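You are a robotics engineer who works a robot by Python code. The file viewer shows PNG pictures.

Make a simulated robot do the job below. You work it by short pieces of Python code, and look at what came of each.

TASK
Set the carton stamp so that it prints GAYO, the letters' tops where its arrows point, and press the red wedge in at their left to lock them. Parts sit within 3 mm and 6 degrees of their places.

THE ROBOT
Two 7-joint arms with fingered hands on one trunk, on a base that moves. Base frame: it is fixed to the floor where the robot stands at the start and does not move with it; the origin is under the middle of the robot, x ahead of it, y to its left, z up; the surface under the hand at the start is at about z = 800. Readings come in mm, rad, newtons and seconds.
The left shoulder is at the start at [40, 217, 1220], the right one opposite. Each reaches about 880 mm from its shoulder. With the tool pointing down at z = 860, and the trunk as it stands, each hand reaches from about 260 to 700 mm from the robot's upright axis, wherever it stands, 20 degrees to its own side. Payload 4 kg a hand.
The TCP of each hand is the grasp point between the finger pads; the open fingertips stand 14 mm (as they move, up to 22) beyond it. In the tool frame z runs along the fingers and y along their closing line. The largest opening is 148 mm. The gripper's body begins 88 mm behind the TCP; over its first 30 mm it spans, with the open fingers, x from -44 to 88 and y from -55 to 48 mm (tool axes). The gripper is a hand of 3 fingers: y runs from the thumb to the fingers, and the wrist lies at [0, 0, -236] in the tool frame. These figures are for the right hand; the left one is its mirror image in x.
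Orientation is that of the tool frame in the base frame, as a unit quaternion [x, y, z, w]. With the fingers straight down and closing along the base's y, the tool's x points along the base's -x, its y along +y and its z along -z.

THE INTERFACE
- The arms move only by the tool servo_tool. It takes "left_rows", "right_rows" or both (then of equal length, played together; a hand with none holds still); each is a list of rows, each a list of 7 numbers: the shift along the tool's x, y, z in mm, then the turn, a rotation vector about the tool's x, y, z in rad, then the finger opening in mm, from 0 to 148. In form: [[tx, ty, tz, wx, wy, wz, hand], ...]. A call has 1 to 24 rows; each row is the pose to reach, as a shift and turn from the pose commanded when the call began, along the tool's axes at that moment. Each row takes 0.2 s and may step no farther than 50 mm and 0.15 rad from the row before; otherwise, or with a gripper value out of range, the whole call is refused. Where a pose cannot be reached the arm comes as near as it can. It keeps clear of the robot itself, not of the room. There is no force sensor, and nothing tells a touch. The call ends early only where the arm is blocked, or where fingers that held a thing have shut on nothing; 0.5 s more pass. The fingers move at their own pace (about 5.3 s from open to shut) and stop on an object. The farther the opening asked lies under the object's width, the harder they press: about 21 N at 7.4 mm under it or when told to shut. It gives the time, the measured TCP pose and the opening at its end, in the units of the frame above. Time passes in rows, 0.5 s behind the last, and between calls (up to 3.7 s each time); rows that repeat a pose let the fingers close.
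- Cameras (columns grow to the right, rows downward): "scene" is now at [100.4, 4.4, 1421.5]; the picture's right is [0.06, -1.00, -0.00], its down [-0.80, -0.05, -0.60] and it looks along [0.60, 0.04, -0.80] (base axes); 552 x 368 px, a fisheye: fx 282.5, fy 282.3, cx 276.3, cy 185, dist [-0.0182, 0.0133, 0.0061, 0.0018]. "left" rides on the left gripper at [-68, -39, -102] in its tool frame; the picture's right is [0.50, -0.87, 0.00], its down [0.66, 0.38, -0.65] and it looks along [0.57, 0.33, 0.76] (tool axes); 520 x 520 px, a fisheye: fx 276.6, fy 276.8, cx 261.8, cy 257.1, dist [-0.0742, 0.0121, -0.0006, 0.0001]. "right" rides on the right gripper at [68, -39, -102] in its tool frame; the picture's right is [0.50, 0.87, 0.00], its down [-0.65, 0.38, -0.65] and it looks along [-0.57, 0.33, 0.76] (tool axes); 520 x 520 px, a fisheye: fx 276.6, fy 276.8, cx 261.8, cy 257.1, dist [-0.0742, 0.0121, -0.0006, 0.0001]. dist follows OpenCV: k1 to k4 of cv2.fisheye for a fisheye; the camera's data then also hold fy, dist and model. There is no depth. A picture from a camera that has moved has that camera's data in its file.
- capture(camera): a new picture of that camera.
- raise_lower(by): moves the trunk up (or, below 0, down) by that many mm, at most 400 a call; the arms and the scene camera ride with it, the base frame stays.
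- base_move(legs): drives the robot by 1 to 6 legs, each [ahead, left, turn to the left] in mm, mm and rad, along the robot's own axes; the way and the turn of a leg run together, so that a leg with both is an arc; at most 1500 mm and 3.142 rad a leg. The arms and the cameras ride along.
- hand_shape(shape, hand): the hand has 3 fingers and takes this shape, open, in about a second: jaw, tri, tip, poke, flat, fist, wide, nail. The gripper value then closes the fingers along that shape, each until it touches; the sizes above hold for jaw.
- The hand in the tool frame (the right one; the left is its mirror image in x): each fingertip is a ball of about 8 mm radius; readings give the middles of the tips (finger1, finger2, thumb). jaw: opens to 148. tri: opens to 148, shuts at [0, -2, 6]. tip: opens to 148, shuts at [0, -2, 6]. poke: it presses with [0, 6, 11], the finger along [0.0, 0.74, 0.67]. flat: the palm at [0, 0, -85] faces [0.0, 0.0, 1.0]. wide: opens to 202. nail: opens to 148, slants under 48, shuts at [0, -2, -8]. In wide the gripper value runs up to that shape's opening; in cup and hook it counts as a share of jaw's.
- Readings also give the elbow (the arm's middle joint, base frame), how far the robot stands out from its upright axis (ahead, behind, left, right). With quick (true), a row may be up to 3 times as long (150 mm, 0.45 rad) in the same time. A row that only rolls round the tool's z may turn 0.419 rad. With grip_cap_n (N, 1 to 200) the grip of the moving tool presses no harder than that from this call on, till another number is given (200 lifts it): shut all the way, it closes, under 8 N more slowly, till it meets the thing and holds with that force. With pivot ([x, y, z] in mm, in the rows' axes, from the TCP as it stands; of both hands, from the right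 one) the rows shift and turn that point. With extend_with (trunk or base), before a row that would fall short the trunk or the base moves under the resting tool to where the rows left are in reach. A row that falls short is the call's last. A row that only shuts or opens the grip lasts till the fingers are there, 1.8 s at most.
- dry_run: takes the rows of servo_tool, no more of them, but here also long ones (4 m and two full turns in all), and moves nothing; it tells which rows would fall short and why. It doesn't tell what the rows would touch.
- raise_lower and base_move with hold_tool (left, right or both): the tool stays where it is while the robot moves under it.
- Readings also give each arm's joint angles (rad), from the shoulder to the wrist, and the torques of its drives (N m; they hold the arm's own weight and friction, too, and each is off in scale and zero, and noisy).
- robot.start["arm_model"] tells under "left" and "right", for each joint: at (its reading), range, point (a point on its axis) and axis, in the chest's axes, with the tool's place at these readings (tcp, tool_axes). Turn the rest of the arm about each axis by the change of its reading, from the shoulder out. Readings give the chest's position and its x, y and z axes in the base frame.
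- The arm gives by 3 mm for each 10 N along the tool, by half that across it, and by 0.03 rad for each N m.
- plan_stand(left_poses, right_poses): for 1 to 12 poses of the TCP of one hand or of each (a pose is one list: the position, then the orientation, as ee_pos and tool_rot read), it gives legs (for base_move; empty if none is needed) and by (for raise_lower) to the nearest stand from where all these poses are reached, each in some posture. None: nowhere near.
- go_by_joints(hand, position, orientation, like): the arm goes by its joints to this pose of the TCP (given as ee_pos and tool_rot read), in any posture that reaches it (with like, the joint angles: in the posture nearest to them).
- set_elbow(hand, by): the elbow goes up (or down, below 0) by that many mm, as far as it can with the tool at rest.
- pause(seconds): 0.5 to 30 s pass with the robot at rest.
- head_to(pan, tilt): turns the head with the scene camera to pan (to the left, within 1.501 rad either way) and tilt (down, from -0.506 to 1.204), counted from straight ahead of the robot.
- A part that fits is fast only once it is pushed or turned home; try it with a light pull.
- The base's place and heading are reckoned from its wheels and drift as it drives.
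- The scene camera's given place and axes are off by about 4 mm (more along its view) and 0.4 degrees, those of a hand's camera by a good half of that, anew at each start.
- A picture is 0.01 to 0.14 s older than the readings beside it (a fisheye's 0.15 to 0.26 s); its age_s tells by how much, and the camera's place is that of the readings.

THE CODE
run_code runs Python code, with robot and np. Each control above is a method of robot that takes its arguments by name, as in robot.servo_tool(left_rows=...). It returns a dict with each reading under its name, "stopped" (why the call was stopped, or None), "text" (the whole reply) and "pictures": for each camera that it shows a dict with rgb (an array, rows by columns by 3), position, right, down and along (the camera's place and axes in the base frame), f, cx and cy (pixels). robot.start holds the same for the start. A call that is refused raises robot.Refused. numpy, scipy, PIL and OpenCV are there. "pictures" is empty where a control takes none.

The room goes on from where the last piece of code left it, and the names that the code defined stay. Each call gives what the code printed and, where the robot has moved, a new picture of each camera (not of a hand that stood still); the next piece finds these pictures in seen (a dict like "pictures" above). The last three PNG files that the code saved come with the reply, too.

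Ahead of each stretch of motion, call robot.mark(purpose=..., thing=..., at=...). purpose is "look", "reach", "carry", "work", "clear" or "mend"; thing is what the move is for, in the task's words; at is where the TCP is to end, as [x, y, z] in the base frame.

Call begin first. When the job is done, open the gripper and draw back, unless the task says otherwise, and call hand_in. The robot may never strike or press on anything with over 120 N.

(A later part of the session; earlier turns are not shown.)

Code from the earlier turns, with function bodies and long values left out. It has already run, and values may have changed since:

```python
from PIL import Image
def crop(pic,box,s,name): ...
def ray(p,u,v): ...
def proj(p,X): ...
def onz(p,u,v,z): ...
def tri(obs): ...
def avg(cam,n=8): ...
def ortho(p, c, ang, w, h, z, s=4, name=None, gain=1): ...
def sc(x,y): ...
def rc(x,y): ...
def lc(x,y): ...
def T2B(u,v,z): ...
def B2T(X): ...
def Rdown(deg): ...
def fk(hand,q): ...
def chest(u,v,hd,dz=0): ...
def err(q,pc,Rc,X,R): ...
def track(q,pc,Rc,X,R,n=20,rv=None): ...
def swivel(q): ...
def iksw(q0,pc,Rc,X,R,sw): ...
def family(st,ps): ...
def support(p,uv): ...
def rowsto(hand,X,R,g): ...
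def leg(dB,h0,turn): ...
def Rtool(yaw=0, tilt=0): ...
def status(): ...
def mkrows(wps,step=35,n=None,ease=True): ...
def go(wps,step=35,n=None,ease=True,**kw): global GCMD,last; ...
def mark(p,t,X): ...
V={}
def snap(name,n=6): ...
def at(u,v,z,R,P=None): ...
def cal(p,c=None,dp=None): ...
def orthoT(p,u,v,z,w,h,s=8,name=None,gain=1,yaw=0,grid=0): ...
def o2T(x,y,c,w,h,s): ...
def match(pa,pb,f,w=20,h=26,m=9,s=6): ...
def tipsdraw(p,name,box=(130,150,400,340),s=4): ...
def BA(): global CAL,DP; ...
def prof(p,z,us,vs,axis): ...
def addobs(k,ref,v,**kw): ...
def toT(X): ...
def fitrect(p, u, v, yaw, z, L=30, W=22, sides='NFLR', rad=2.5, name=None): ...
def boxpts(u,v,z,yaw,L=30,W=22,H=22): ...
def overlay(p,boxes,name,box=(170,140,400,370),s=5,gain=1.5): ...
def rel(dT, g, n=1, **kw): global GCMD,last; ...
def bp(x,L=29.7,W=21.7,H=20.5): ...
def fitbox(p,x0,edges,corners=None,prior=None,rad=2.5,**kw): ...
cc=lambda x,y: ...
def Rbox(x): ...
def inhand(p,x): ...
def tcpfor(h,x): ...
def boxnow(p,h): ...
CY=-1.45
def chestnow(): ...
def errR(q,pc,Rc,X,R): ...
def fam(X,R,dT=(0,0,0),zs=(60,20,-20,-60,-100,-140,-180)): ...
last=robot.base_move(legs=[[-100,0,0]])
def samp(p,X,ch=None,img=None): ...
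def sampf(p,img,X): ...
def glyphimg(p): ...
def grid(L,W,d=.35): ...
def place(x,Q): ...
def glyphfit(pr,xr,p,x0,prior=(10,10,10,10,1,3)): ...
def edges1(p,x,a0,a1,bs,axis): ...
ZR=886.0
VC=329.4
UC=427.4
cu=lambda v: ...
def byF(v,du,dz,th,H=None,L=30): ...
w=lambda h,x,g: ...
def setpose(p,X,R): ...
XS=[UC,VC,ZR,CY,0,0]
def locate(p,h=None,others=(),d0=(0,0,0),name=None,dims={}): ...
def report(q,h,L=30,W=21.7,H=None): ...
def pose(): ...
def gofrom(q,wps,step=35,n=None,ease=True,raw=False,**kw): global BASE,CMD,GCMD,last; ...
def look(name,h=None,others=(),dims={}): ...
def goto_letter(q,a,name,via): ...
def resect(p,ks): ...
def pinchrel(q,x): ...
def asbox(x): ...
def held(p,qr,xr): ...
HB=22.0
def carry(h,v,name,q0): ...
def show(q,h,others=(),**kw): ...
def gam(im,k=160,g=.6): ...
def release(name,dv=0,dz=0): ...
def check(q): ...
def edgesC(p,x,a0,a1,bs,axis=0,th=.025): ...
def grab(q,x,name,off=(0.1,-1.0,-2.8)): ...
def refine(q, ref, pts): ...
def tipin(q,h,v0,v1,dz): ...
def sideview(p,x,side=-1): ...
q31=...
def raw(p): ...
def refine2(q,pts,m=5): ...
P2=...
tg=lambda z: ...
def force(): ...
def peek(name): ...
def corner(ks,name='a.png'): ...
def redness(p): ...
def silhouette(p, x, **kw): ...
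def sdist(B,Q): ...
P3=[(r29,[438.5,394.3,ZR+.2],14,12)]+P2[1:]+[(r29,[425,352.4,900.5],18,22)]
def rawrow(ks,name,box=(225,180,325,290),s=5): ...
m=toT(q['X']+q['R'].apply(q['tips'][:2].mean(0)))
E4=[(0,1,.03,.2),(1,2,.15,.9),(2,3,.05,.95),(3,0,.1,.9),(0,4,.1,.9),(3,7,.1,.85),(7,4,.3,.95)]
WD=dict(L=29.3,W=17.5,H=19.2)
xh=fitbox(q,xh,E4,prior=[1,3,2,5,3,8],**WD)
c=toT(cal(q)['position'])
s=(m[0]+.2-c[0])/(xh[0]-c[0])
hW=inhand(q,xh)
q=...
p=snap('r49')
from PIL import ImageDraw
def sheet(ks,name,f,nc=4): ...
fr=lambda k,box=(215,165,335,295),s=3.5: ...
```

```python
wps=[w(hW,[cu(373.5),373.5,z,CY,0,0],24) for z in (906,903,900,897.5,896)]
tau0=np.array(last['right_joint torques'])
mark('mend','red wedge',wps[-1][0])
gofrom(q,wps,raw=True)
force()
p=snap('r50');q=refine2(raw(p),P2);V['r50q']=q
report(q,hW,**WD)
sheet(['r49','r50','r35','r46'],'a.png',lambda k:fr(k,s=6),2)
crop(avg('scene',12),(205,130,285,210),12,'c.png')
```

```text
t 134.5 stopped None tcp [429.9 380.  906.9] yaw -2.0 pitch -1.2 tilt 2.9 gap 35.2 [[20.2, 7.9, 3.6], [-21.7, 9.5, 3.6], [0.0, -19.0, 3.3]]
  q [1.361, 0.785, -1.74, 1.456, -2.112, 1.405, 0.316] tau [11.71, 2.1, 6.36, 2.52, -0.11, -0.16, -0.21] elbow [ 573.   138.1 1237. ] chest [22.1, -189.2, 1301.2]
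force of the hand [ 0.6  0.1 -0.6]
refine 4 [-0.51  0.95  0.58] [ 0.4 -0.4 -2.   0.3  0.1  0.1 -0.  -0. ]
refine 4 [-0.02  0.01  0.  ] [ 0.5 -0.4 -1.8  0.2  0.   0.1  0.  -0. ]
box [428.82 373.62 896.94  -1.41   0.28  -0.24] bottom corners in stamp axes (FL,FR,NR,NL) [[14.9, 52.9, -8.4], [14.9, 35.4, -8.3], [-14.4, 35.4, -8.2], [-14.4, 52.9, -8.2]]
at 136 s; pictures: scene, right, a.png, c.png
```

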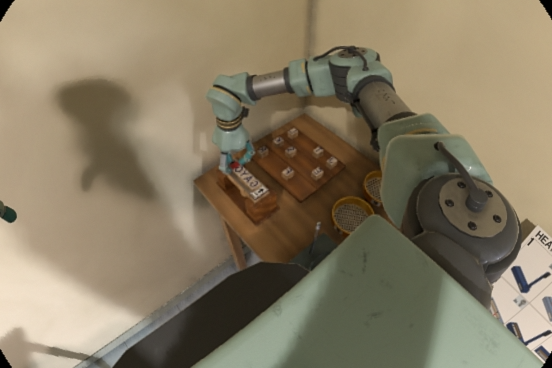

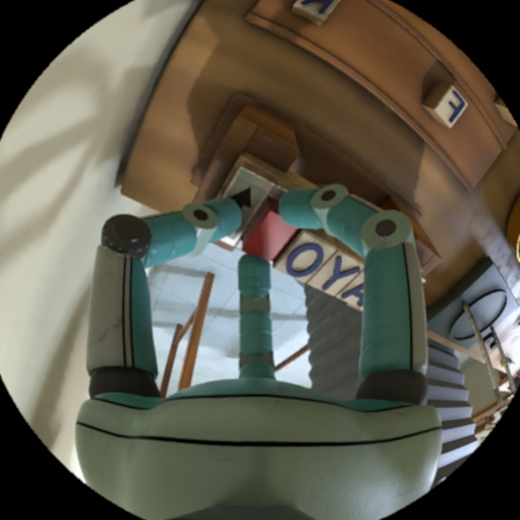

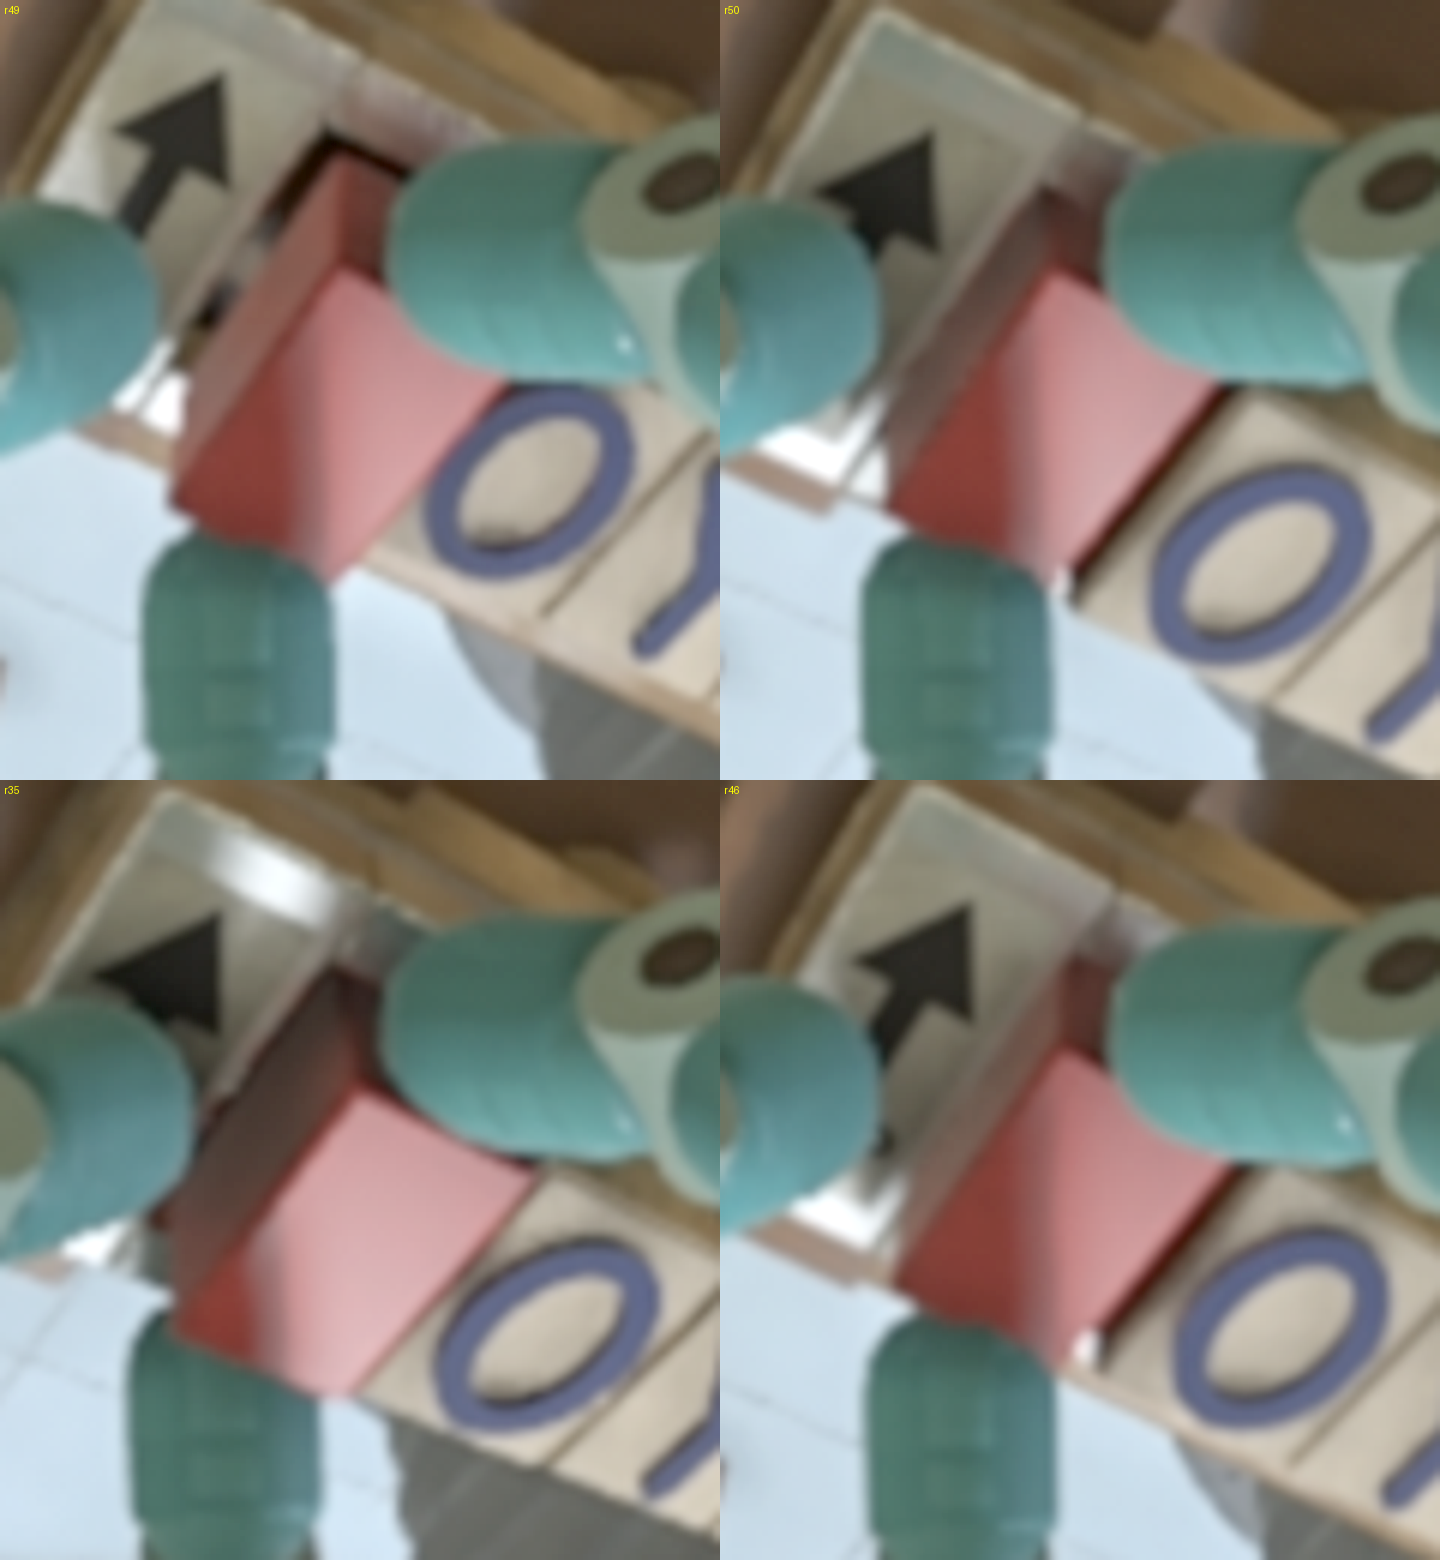

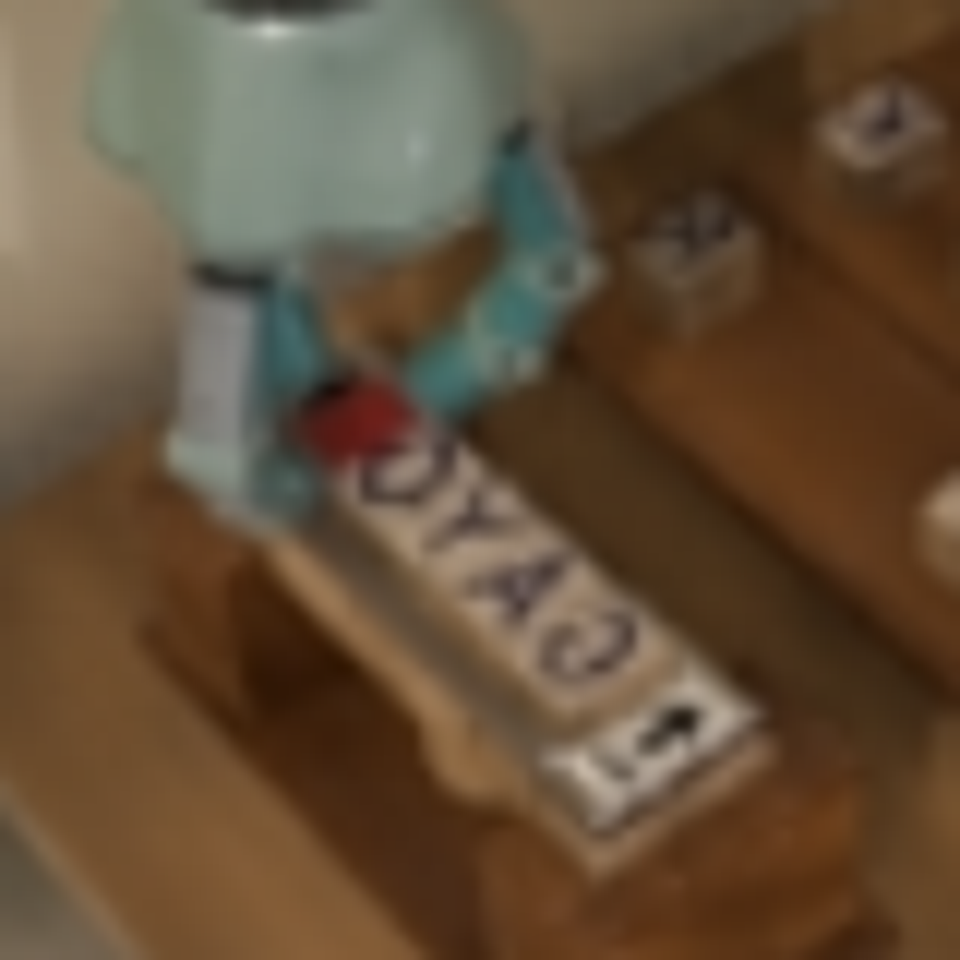

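```python
print(HB,XS,[(p_[1:]) for p_ in P2],[(p_[1:]) for p_ in P3])
for k in ['r%d'%i for i in range(33,51)]:
    kk=k+'q' if k+'q' in V else k
    print(kk,B2T(V[kk]['X']),B2T(V[k]['X']),V[k]['tips'].tolist())
```

```text
22.0 [427.4, 329.4, 886.0, -1.45, 0, 0] [([436.5, 394.3, 886.2], 14, 18), ([423, 330, 900.5], 14, 20), ([422, 309, 900.5], 16, 18), ([565, 298.8, 830], 18, 25)] [([438.5, 394.3, 886.2], 14, 12), ([423, 330, 900.5], 14, 20), ([422, 309, 900.5], 16, 18), ([565, 298.8, 830], 18, 25), ([425, 352.4, 900.5], 18, 22)]
r33q [424.6 381.2 912.2] [427.7 382.1 919.4] [[21.1, 7.7, 3.4], [-19.8, 7.3, 4.8], [0.1, -16.2, 2.5]]
r34 [426.7 380.1 907.8] [426.7 380.1 907.8] [[21.1, 7.7, 3.4], [-19.8, 7.3, 4.8], [0.1, -16.2, 2.5]]
r35 [426.4 379.6 903.7] [426.4 379.6 903.7] [[21.1, 7.7, 3.4], [-19.8, 7.3, 4.8], [0.1, -16.2, 2.5]]
r36q [428.8 381.  924.7] [428.1 379.  926. ] [[25.7, 14.9, 5.9], [-25.8, 15.8, 5.9], [0.0, -29.7, 6.2]]
r37q [428.  378.4 919.3] [427.4 376.9 919. ] [[6.5, 4.8, 6.3], [-7.2, 4.9, 7.4], [0.3, -6.3, 5.8]]
r38q [428.3 382.  913.4] [427.5 380.4 913.4] [[6.2, 4.8, 5.2], [-7.3, 4.5, 4.9], [1.1, -6.4, 5.3]]
r39q [428.2 379.1 913.2] [427.7 377.9 913. ] [[5.7, 4.2, 4.2], [-5.3, 4.5, 4.1], [0.7, -4.8, 5.2]]
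r40q [428.2 380.1 914.1] [426.9 377.6 914.3] [[4.6, 4.5, 4.4], [-4.7, 4.1, 5.1], [-0.2, -4.8, 6.2]]
r41q [428.  380.2 913.5] [426.8 377.9 914. ] [[4.6, 4.5, 4.4], [-4.7, 4.1, 5.1], [-0.2, -4.8, 6.2]]
r42q [427.8 383.9 923.7] [427.8 382.1 924.7] [[25.4, 14.7, 6.5], [-25.7, 15.3, 5.5], [-0.3, -30.7, 6.3]]
r43q [429.8 386.7 905.5] [429.1 385.2 904.6] [[26.3, 15.3, 5.4], [-26.6, 15.9, 6.3], [-0.3, -30.7, 6.3]]
r44q [429.  383.1 904. ] [428.6 382.5 904.5] [[19.9, 8.6, 4.5], [-22.1, 9.8, 5.0], [0.0, -19.0, 3.3]]
r45q [429.3 384.3 907.4] [428.8 383.  909.6] [[19.9, 8.6, 4.5], [-21.2, 10.0, 5.5], [0.0, -19.0, 3.3]]
r46q [429.  382.8 910.2] [429.4 381.9 912.5] [[20.5, 7.7, 3.1], [-20.5, 9.2, 5.1], [0.0, -19.0, 3.3]]
r47q [429.1 381.3 935.3] [428.6 380.2 937.3] [[21.1, 7.8, 4.2], [-21.7, 9.5, 3.6], [0.0, -19.0, 3.3]]
r48q [428.4 380.1 918.3] [428.1 380.  918.6] [[21.1, 7.8, 4.2], [-21.7, 9.5, 3.6], [0.0, -19.0, 3.3]]
r49 [428.1 380.  918.6] [428.1 380.  918.6] [[21.1, 7.8, 4.2], [-21.7, 9.5, 3.6], [0.0, -19.0, 3.3]]
r50q [429.4 380.3 906. ] [429.9 380.  906.9] [[20.2, 7.9, 3.6], [-21.7, 9.5, 3.6], [0.0, -19.0, 3.3]]
at 136 s; pictures: none, as the robot has not moved
```

```python
EW=[(0,1,.05,.35),(1,2,.3,.9),(2,3,.75,.95),(3,0,.05,.95)]
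EF=[(0,1,.1,.9),(1,2,.1,.9),(2,3,.1,.9),(3,0,.05,.95)]
FX={}
for k,x0,E in [('r36q',[428.5,372.5,898,CY,0,0],EF),('r42q',[429,374.8,896.3,CY,0,0],EF),('r43q',[429,374.8,896.3,CY,0,0],EF),('r44q',[429,374.8,896.3,CY,0,0],EW),('r45q',[429,375.8,898.3,CY,0,0],EW),('r46q',[429,375,901.3,CY,0,0],EW),('r50q',[428.8,373.6,896.9,CY,0,0],EW)]:
    print(k);FX[k]=fitbox(V[k],x0,E,prior=[5,5,5,3,1,1],**WD)
sheet(['r36q','r42q','r43q','r44q','r45q','r50q'],'a.png',lambda k:gam(orthoT(cal(V[k]),428,369,898,44,52,12,None,1,grid=10),200,.7),3)
```

```text
r36q
box u,v,z,yaw,pitch,roll [426.3 371.8 894.9  -4.   -0.6   1. ] sd [0.5 0.4 0.9 0.4 0.7 0.8] rms 0.43 77
r42q
box u,v,z,yaw,pitch,roll [425.9 372.8 891.7  -2.2  -0.2   0.2] sd [0.4 0.4 0.8 0.4 0.6 0.6] rms 0.42 75
r43q
box u,v,z,yaw,pitch,roll [426.1 373.7 893.4  -3.    1.5   1.1] sd [0.5 0.3 0.9 0.4 0.8 1. ] rms 0.53 79
r44q
box u,v,z,yaw,pitch,roll [426.1 374.1 893.4  -4.4  -0.5  -1.4] sd [0.7 0.3 1.1 0.5 0.9 1.4] rms 0.48 57
r45q
box u,v,z,yaw,pitch,roll [430.5 377.8 902.   -1.4  -4.9  -4.2] sd [1.4 0.6 1.9 0.8 1.7 3.2] rms 0.72 54
r46q
box u,v,z,yaw,pitch,roll [428.8 376.5 902.9  -4.3  -1.1  -2. ] sd [1.  0.4 1.4 0.7 1.3 2. ] rms 0.65 58
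r50q
box u,v,z,yaw,pitch,roll [427.1 373.4 896.5  -4.7   0.8  -0. ] sd [0.6 0.3 0.9 0.5 0.9 0.9] rms 0.69 55
at 136 s; pictures: a.png
```

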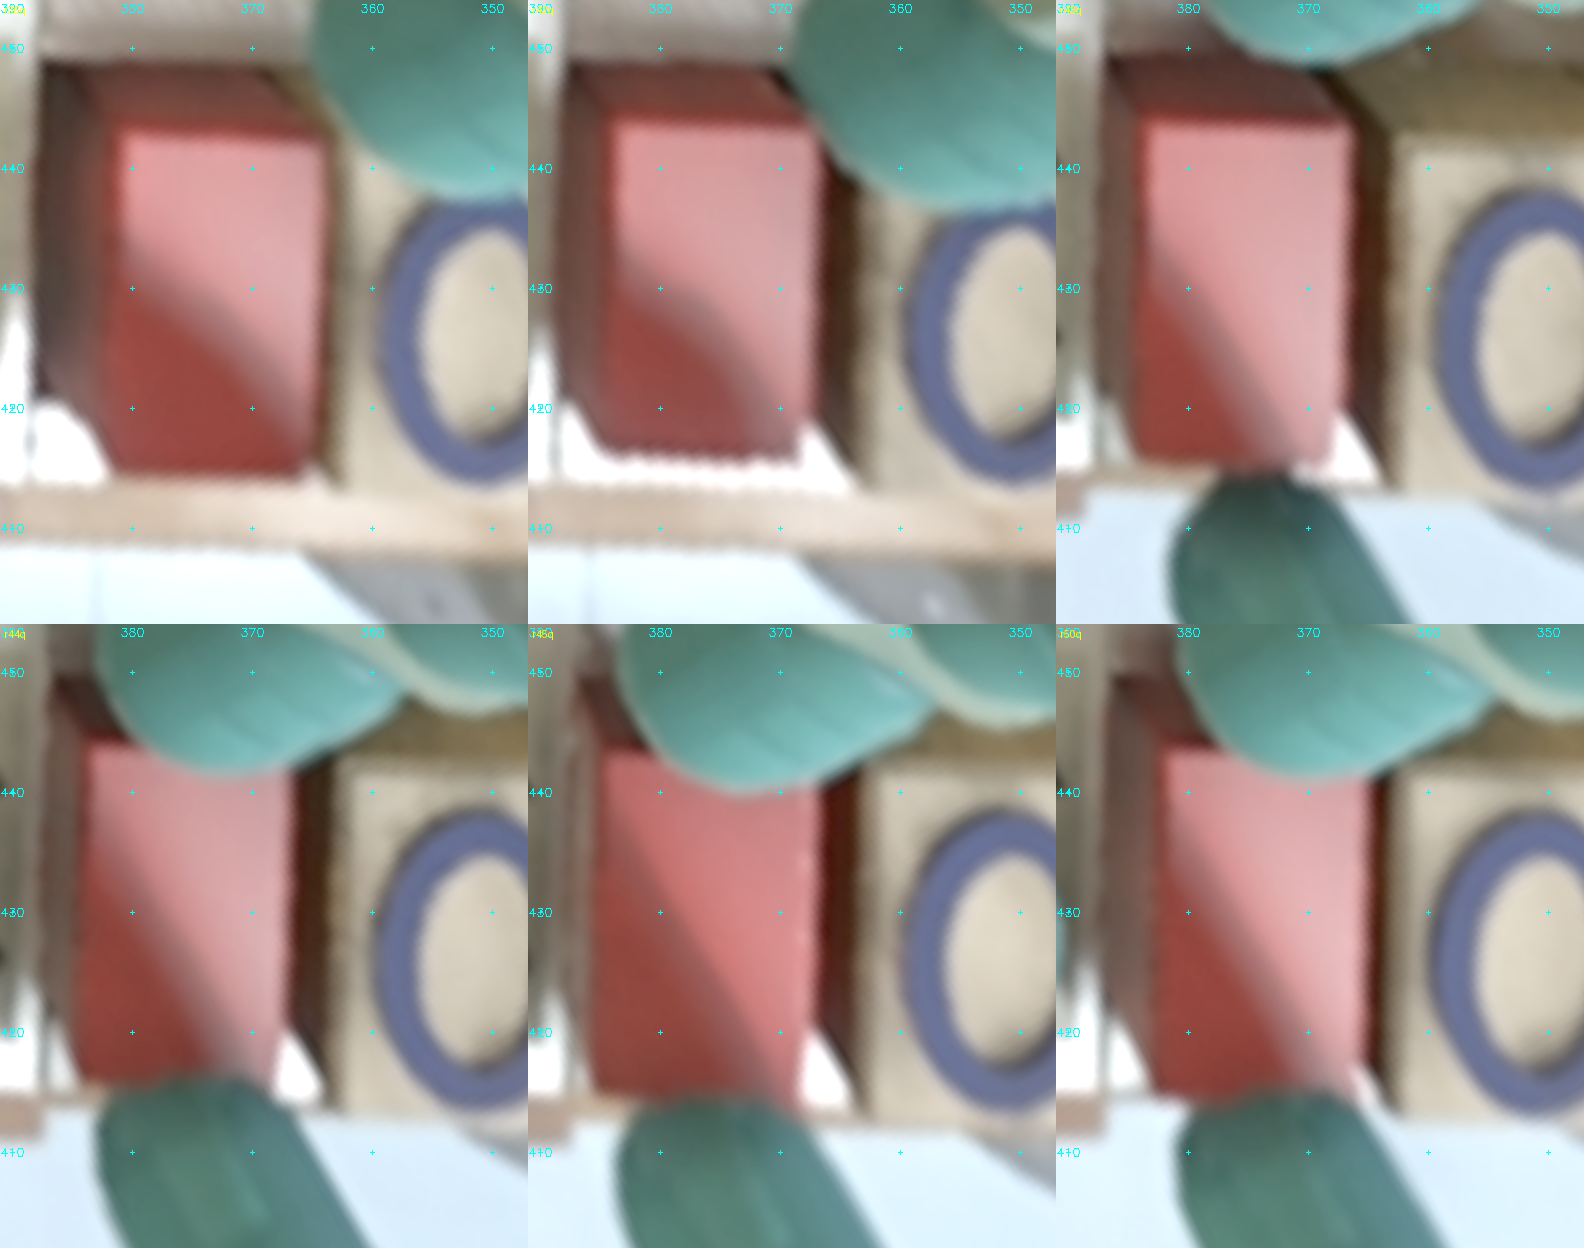

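```python
X0,R0=CMD
wps=[(X0+T2B(0,-.1*d,-d),R0,24) for d in (1.5,3,4)]
mark('work','red wedge',wps[-1][0])
gofrom(CMD,wps,raw=True)
force()
p=snap('r51');q=refine2(raw(p),P3);V['r51q']=q
V['r50q']=refine2(raw(V['r50']),P3)
print(B2T(V['r50q']['X']),B2T(q['X']),B2T(CMD[0]))
report(q,hW,**WD)
sheet(['r50','r51'],'b.png',lambda k:fr(k,s=6),2)
sheet(['r44q','r50q','r51q'],'a.png',lambda k:gam(orthoT(cal(V[k]),428,369,898,44,52,12,None,1,grid=10),200,.7),3)
```

```text
t 136.8 stopped None tcp [428.4 380.7 903.8] yaw -2.0 pitch -1.2 tilt 2.9 gap 35.1 [[20.5, 7.1, 3.8], [-21.2, 8.1, 4.0], [0.0, -19.0, 3.3]]
  q [1.356, 0.784, -1.74, 1.45, -2.114, 1.4, 0.318] tau [10.17, 2.27, 5.31, 2.59, 0.02, -0.11, -0.31] elbow [ 572.4  137.8 1236.9] chest [21.8, -189.3, 1301.3]
force of the hand [ 0.5 -0.2 -3.5]
refine 5 [0.04 0.29 0.45] [ 0.7 -0.3 -1.6  0.4 -0.   0.3  0.1  0.  -0.1 -0.3]
refine 5 [-0.01 -0.02 -0.  ] [ 0.8 -0.2 -1.7  0.3  0.   0.3  0.2  0.1 -0.1 -0.4]
refine 5 [-0.49  0.98  0.49] [ 0.7 -0.3 -2.   0.4  0.1  0.3  0.1  0.  -0.1 -0.3]
refine 5 [-0.   -0.   -0.03] [ 0.7 -0.4 -1.9  0.4  0.   0.3  0.1  0.1 -0.1 -0.4]
[429.4 380.3 905.9] [429.  380.5 903.3] [429.  379.7 901.1]
box [428.42 373.83 894.25  -1.48   0.31  -0.2 ] bottom corners in stamp axes (FL,FR,NR,NL) [[14.4, 53.1, -11.1], [14.4, 35.6, -11.0], [-14.9, 35.6, -10.8], [-14.9, 53.1, -10.9]]
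at 137 s; pictures: scene, b.png, a.png
```

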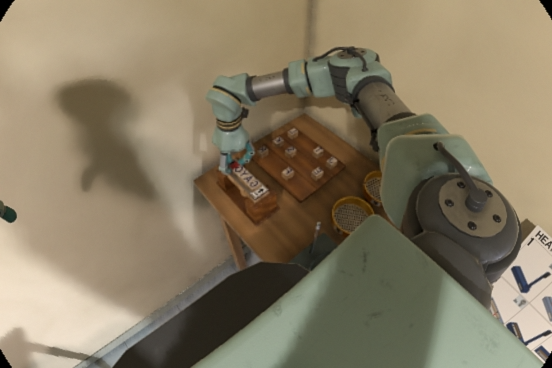

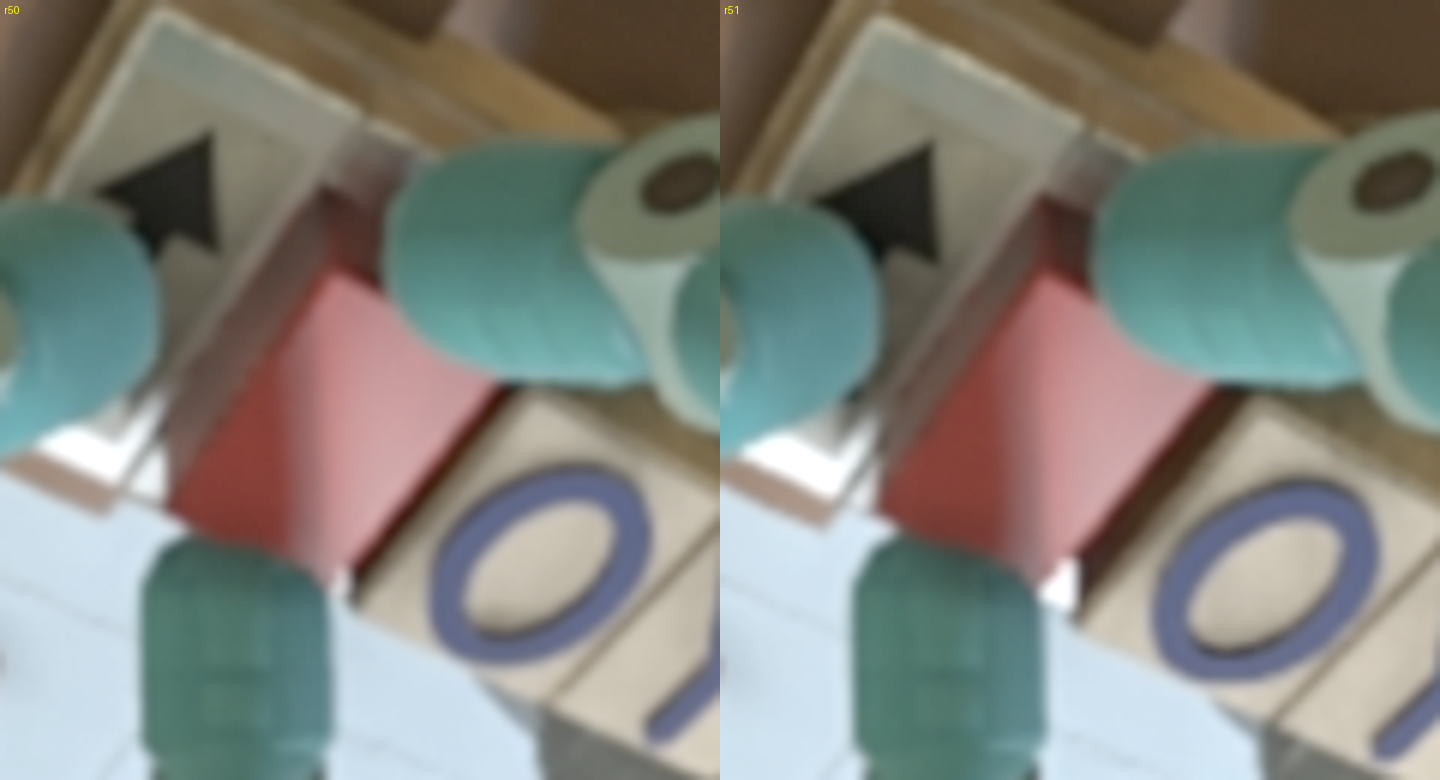

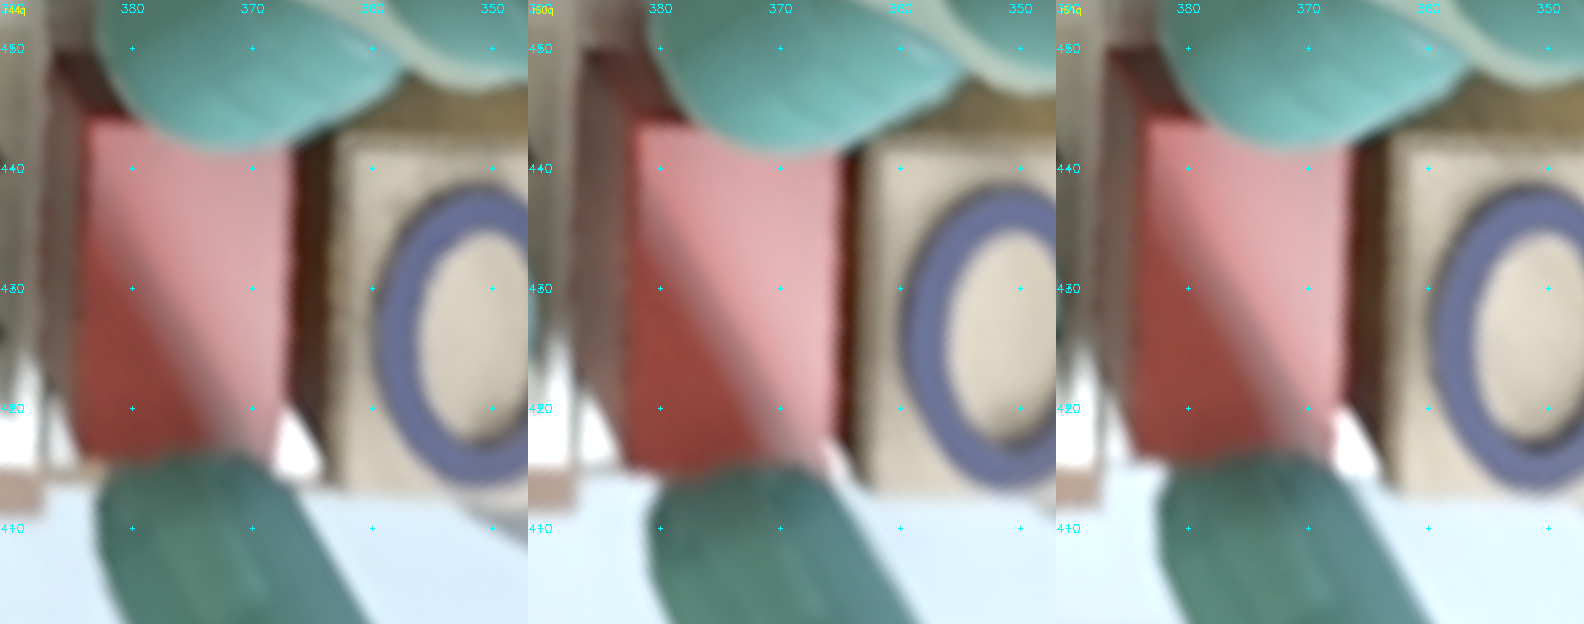

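```python
sheet(['r43q','r44q','r50q','r51q'],'a.png',lambda k:gam(orthoT(cal(V[k]),426,371,ZR,32,52,14,None,1,grid=5),200,.7),4)
def fo(k):
    kk=k+'q' if k+'q' in V else k
    return gam(orthoT(cal(V[kk]),UC,VC,ZR,170,70,3.2,None,1),200,.7)
sheet(['r%d'%i for i in range(1,25)],'b.png',fo,3)
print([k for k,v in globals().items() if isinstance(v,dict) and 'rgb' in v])
```

```text
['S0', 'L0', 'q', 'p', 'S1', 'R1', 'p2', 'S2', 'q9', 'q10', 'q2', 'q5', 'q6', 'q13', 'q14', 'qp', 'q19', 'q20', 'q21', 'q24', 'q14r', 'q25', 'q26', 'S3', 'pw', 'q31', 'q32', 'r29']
at 137 s; pictures: a.png, b.png
```

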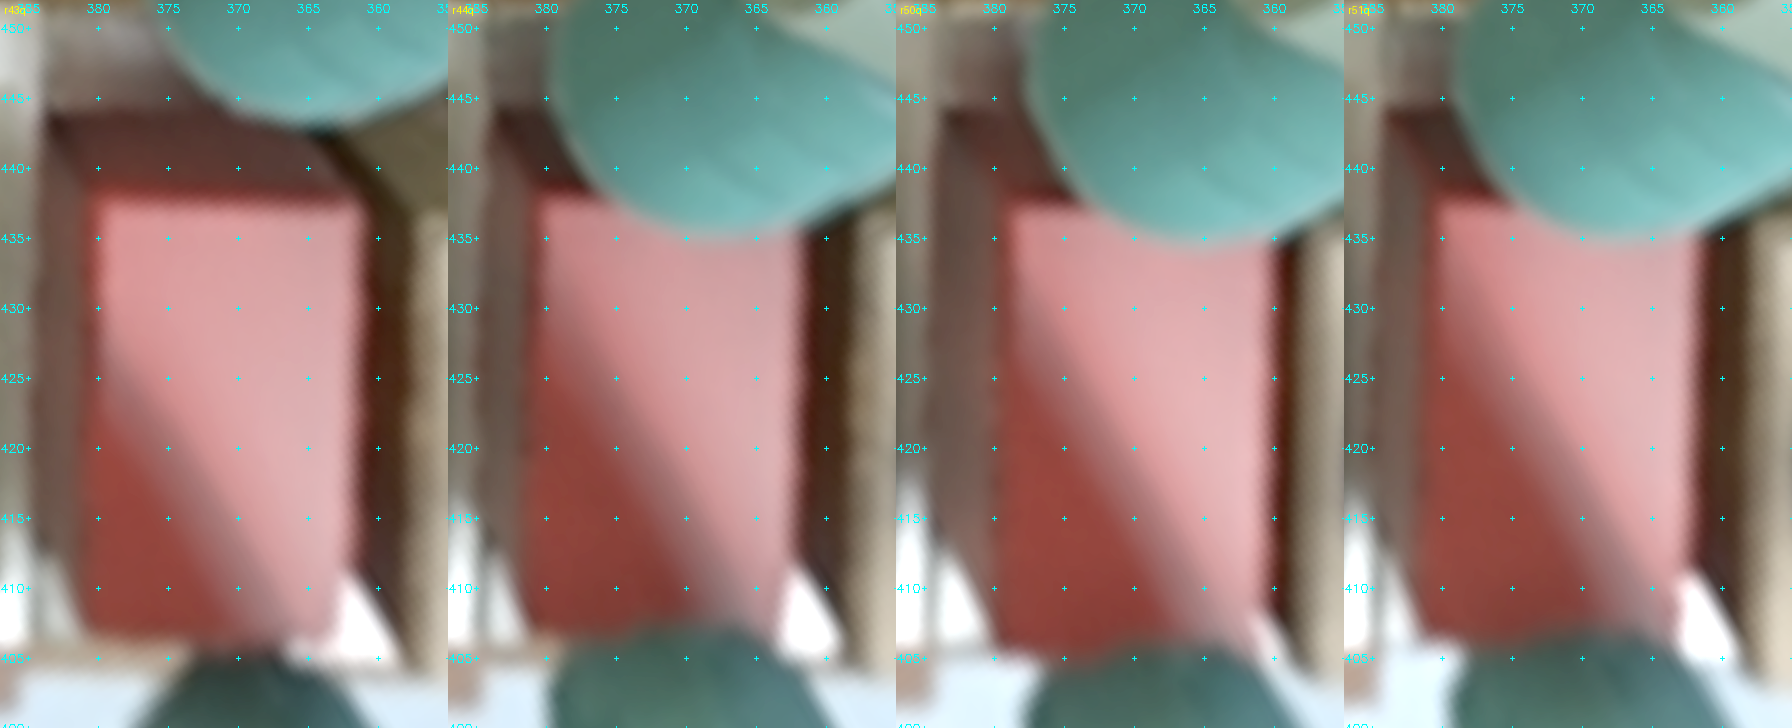

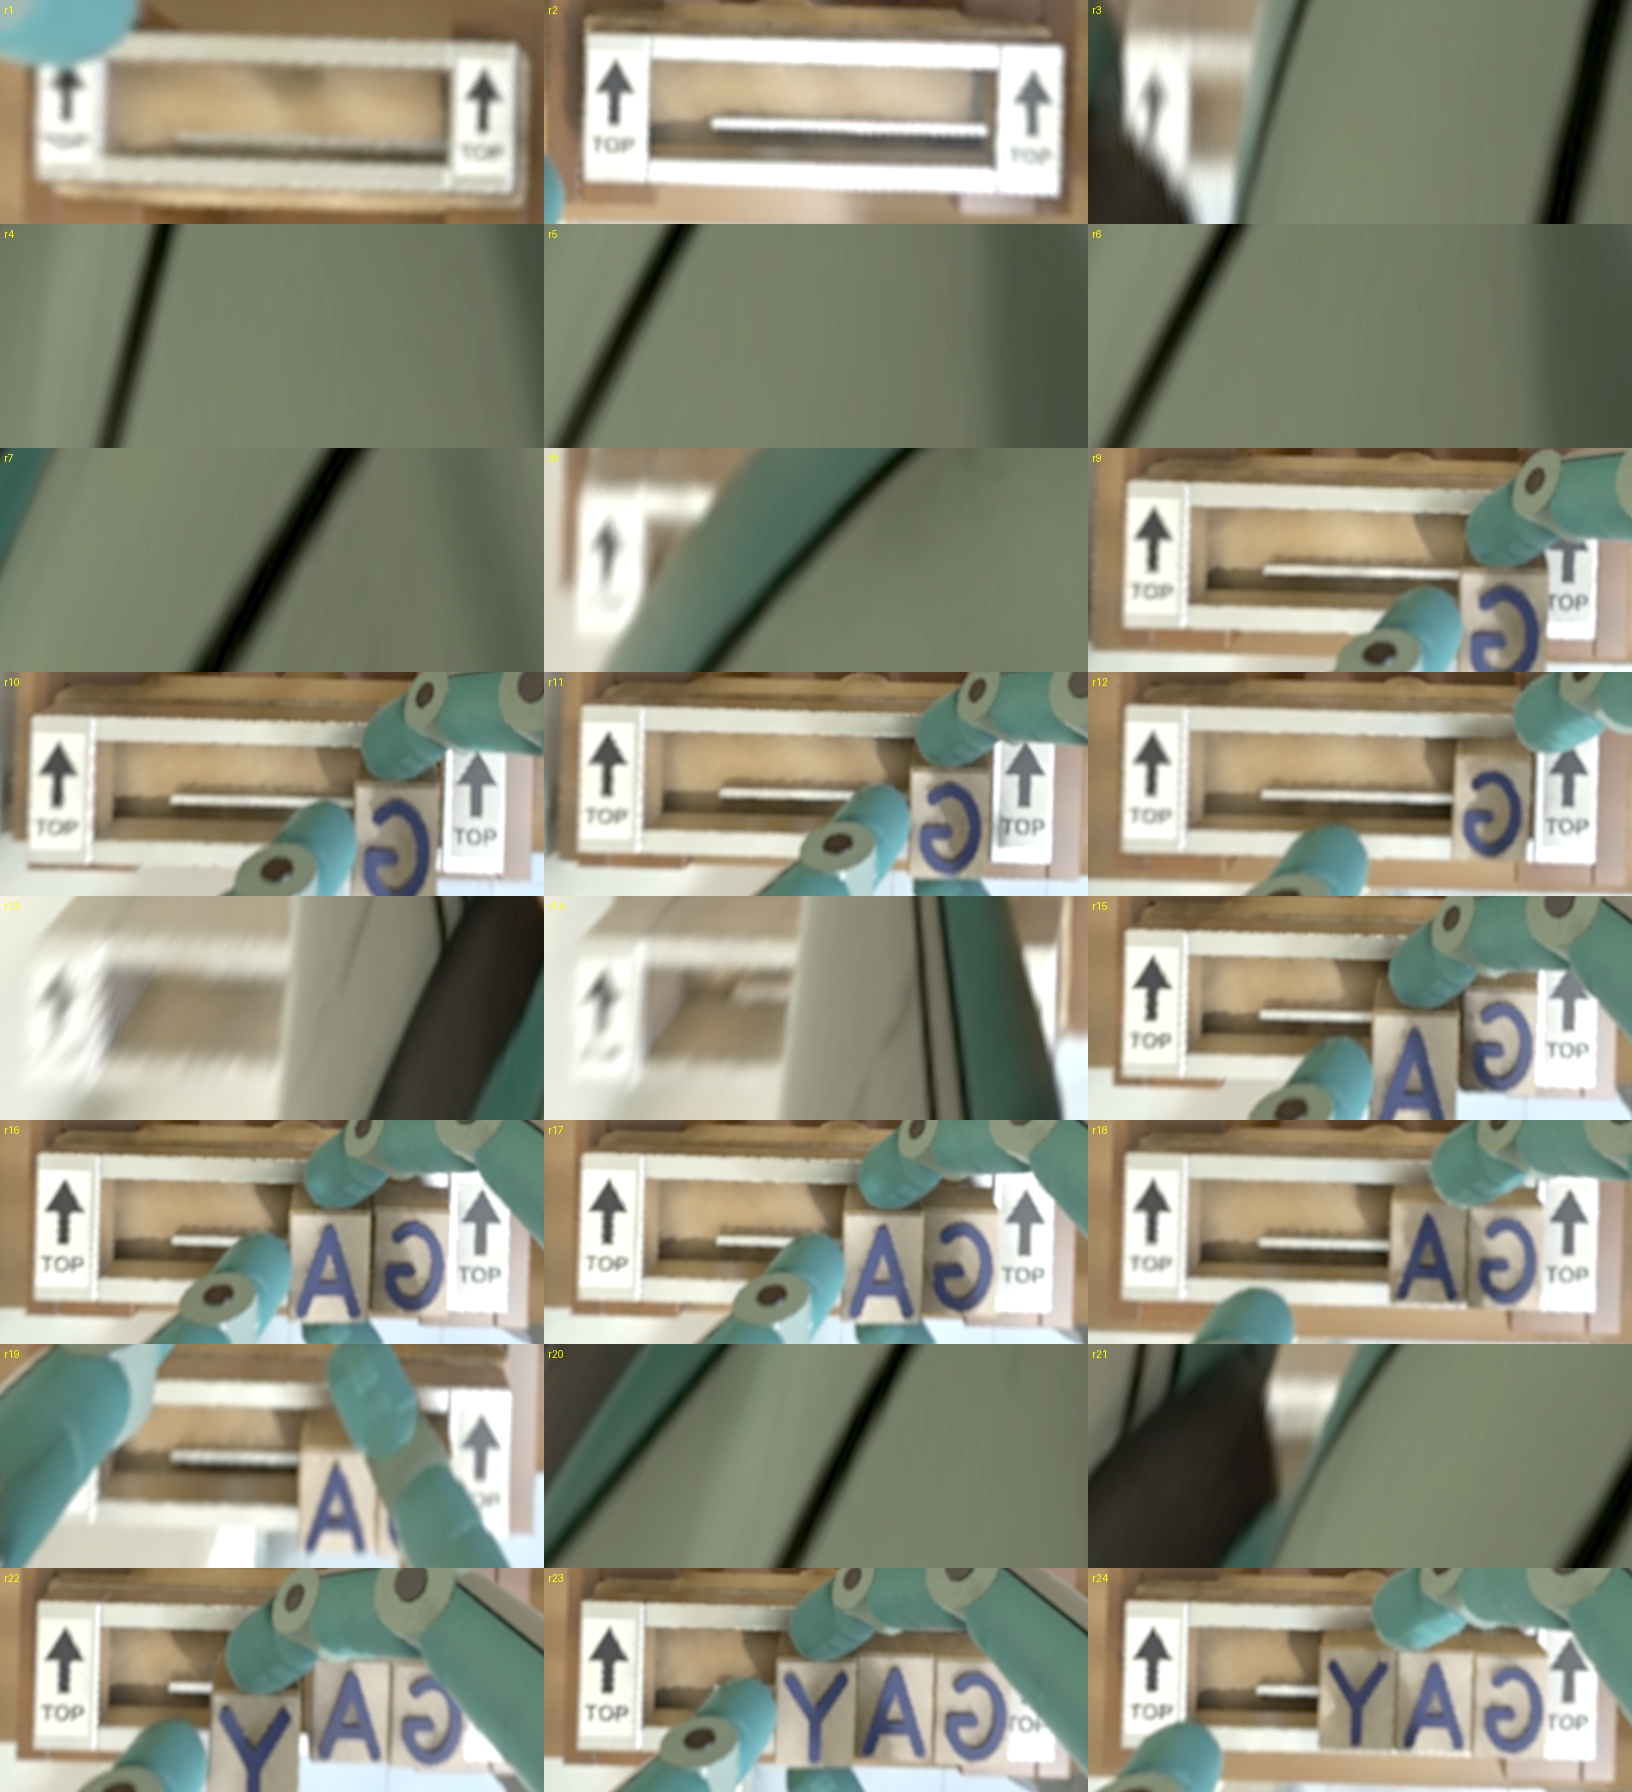

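```python
X0,R0=CMD
wps=[(X0+T2B(0,.12*d,d),R0,24) for d in (2,3.5,4.8)]
mark('work','red wedge',wps[-1][0])
gofrom(CMD,wps,raw=True)
force()
p=snap('r52');q=refine2(raw(p),P3);V['r52q']=q
print(B2T(V['r51q']['X']),B2T(q['X']),B2T(CMD[0]))
sheet(['r50','r51','r52'],'b.png',lambda k:fr(k,s=5),3)
sheet(['r50q','r51q','r52q'],'a.png',lambda k:gam(orthoT(cal(V[k]),426,369,ZR,40,52,14,None,1,grid=5),200,.7),3)
```

```text
t 137.8 stopped None tcp [428.5 380.3 903.9] yaw -2.0 pitch -1.2 tilt 2.9 gap 35.0 [[20.5, 7.1, 3.8], [-22.4, 8.1, 3.6], [0.0, -19.0, 3.3]]
  q [1.358, 0.784, -1.74, 1.452, -2.112, 1.403, 0.314] tau [12.77, 3.84, 6.34, 2.37, -0.13, 0.04, -0.32] elbow [ 572.4  137.8 1236.9] chest [22.1, -189.0, 1301.2]
force of the hand [ 2.3 -1.1  2.3]
refine 5 [-0.4   0.68  0.38] [ 0.7 -0.4 -1.7  0.3  0.   0.3  0.2  0.2 -0.2 -0.4]
refine 5 [0.01 0.01 0.  ] [ 0.7 -0.4 -1.7  0.3  0.1  0.4  0.2  0.2 -0.3 -0.4]
[429.  380.5 903.3] [429.2 380.7 903.9] [429.  380.3 905.9]
at 138 s; pictures: scene, b.png, a.png
```

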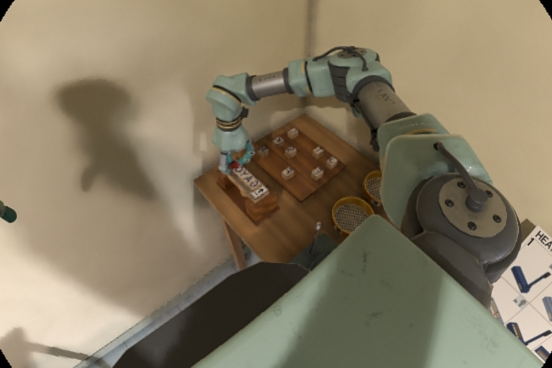

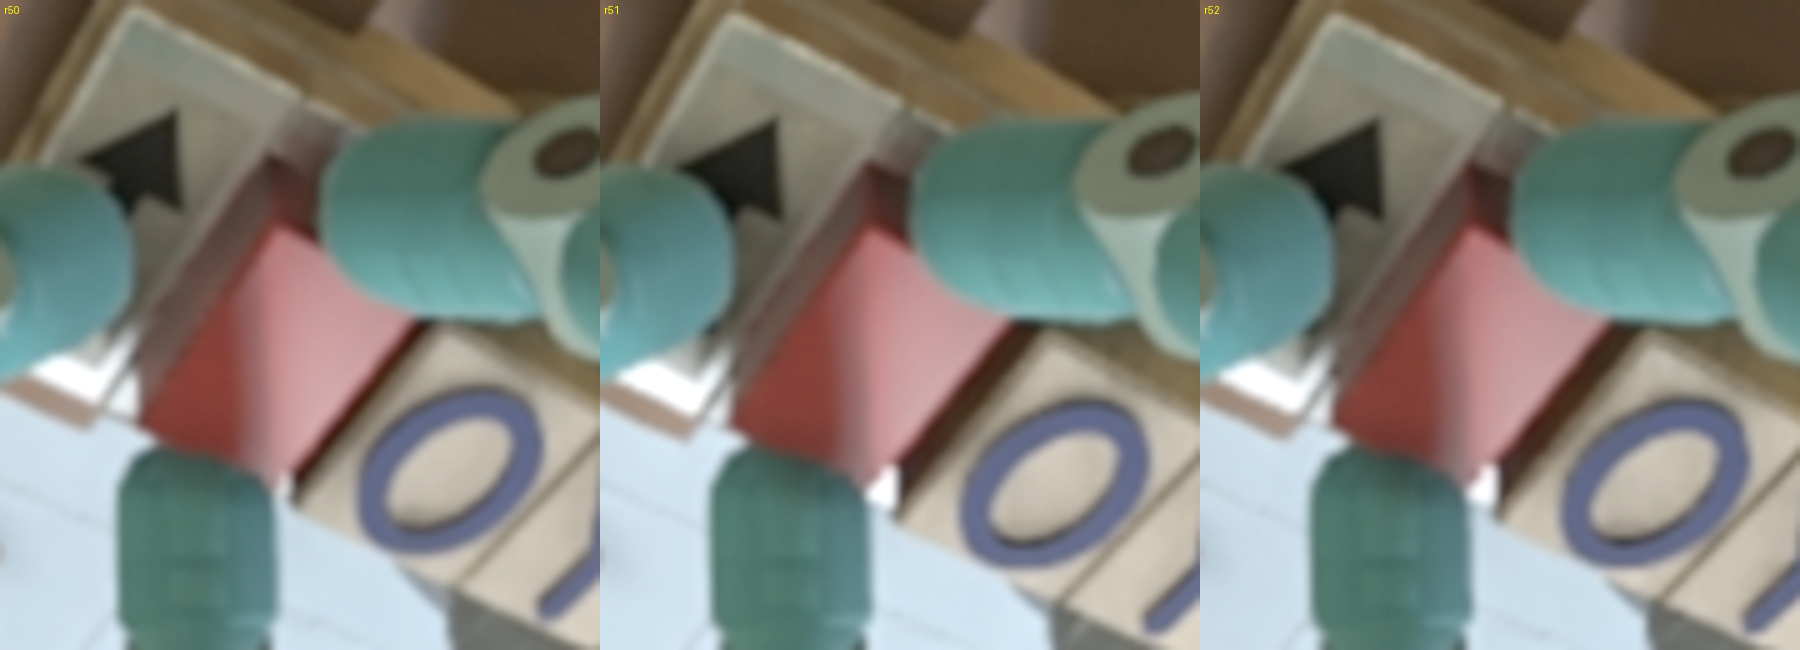

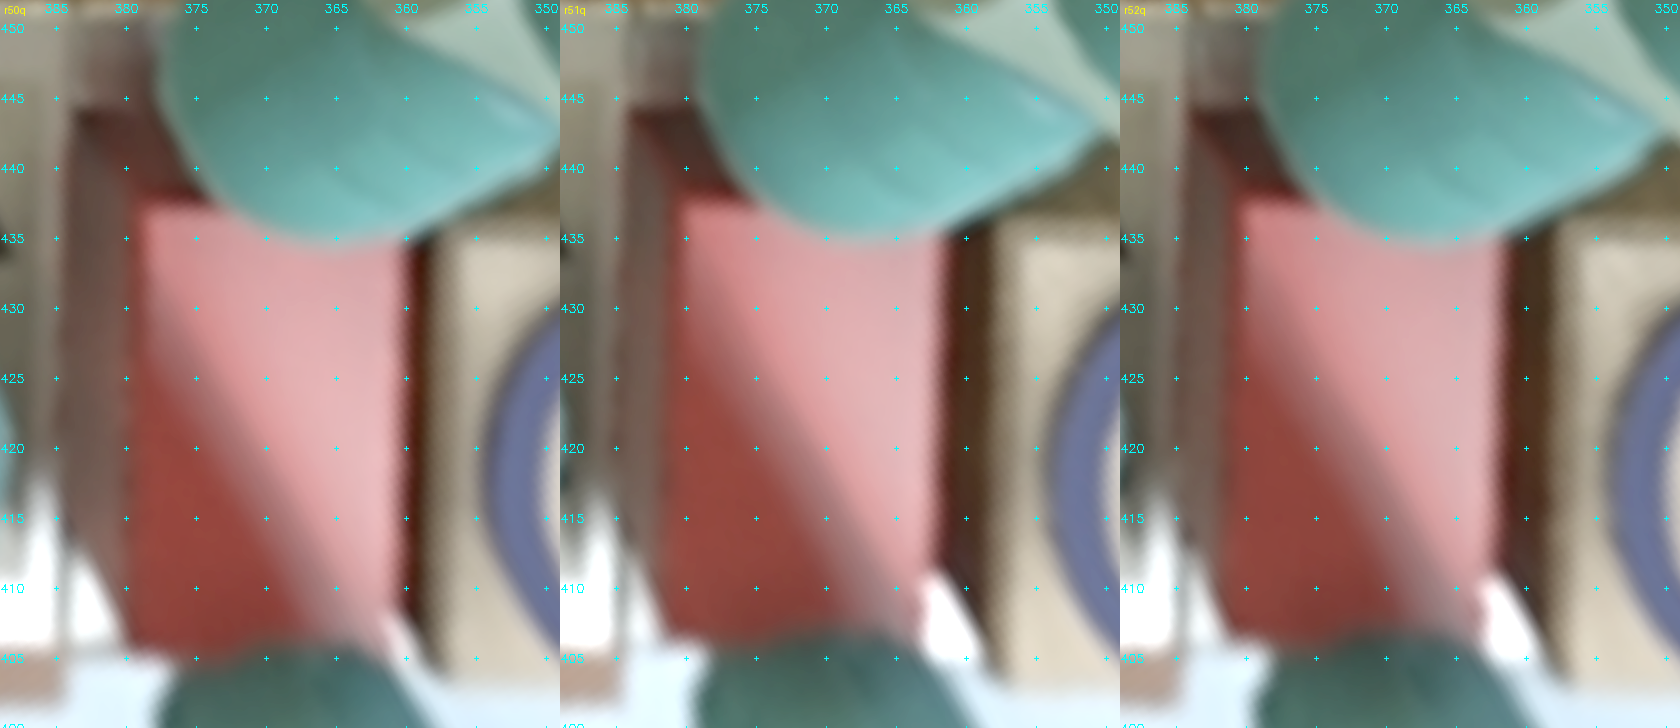

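```python
X0,R0=CMD
wps=[(X0+T2B(0,.1*d,d),R0,24) for d in (1.2,2.2)]
mark('work','red wedge',wps[-1][0])
gofrom(CMD,wps,raw=True)
force()
p=snap('r53');q=refine2(raw(p),P3);V['r53q']=q
print(B2T(V['r52q']['X']),B2T(q['X']),B2T(CMD[0]))
sheet(['r51','r52','r53'],'b.png',lambda k:fr(k,s=5),3)
sheet(['r51q','r52q','r53q'],'a.png',lambda k:gam(orthoT(cal(V[k]),426,369,ZR,40,52,14,None,1,grid=5),200,.7),3)
```

```text
t 138.8 stopped None tcp [429.5 380.7 908.1] yaw -2.0 pitch -1.2 tilt 2.9 gap 35.0 [[19.6, 7.8, 4.3], [-21.7, 8.4, 4.3], [0.0, -19.0, 3.3]]
  q [1.365, 0.787, -1.74, 1.459, -2.112, 1.408, 0.316] tau [13.21, 2.24, 6.79, 2.45, -0.1, -0.15, -0.3] elbow [ 574.   139.7 1239.7] chest [22.3, -189.2, 1301.2]
force of the hand [ 0.8 -0.1  2.2]
refine 5 [-0.72  0.8  -1.79] [ 1.2 -1.1 -1.8  0.2 -0.1  0.5  2.5  1.  -0.3 -0.9]
refine 5 [-0.08  0.04  0.01] [ 1.3 -1.3 -1.8  0.3 -0.1  0.4  2.4  0.6 -0.3 -0.8]
[429.2 380.7 903.9] [429.1 381.1 905.3] [429.  380.5 908.1]
at 139 s; pictures: scene, right, b.png, a.png
```

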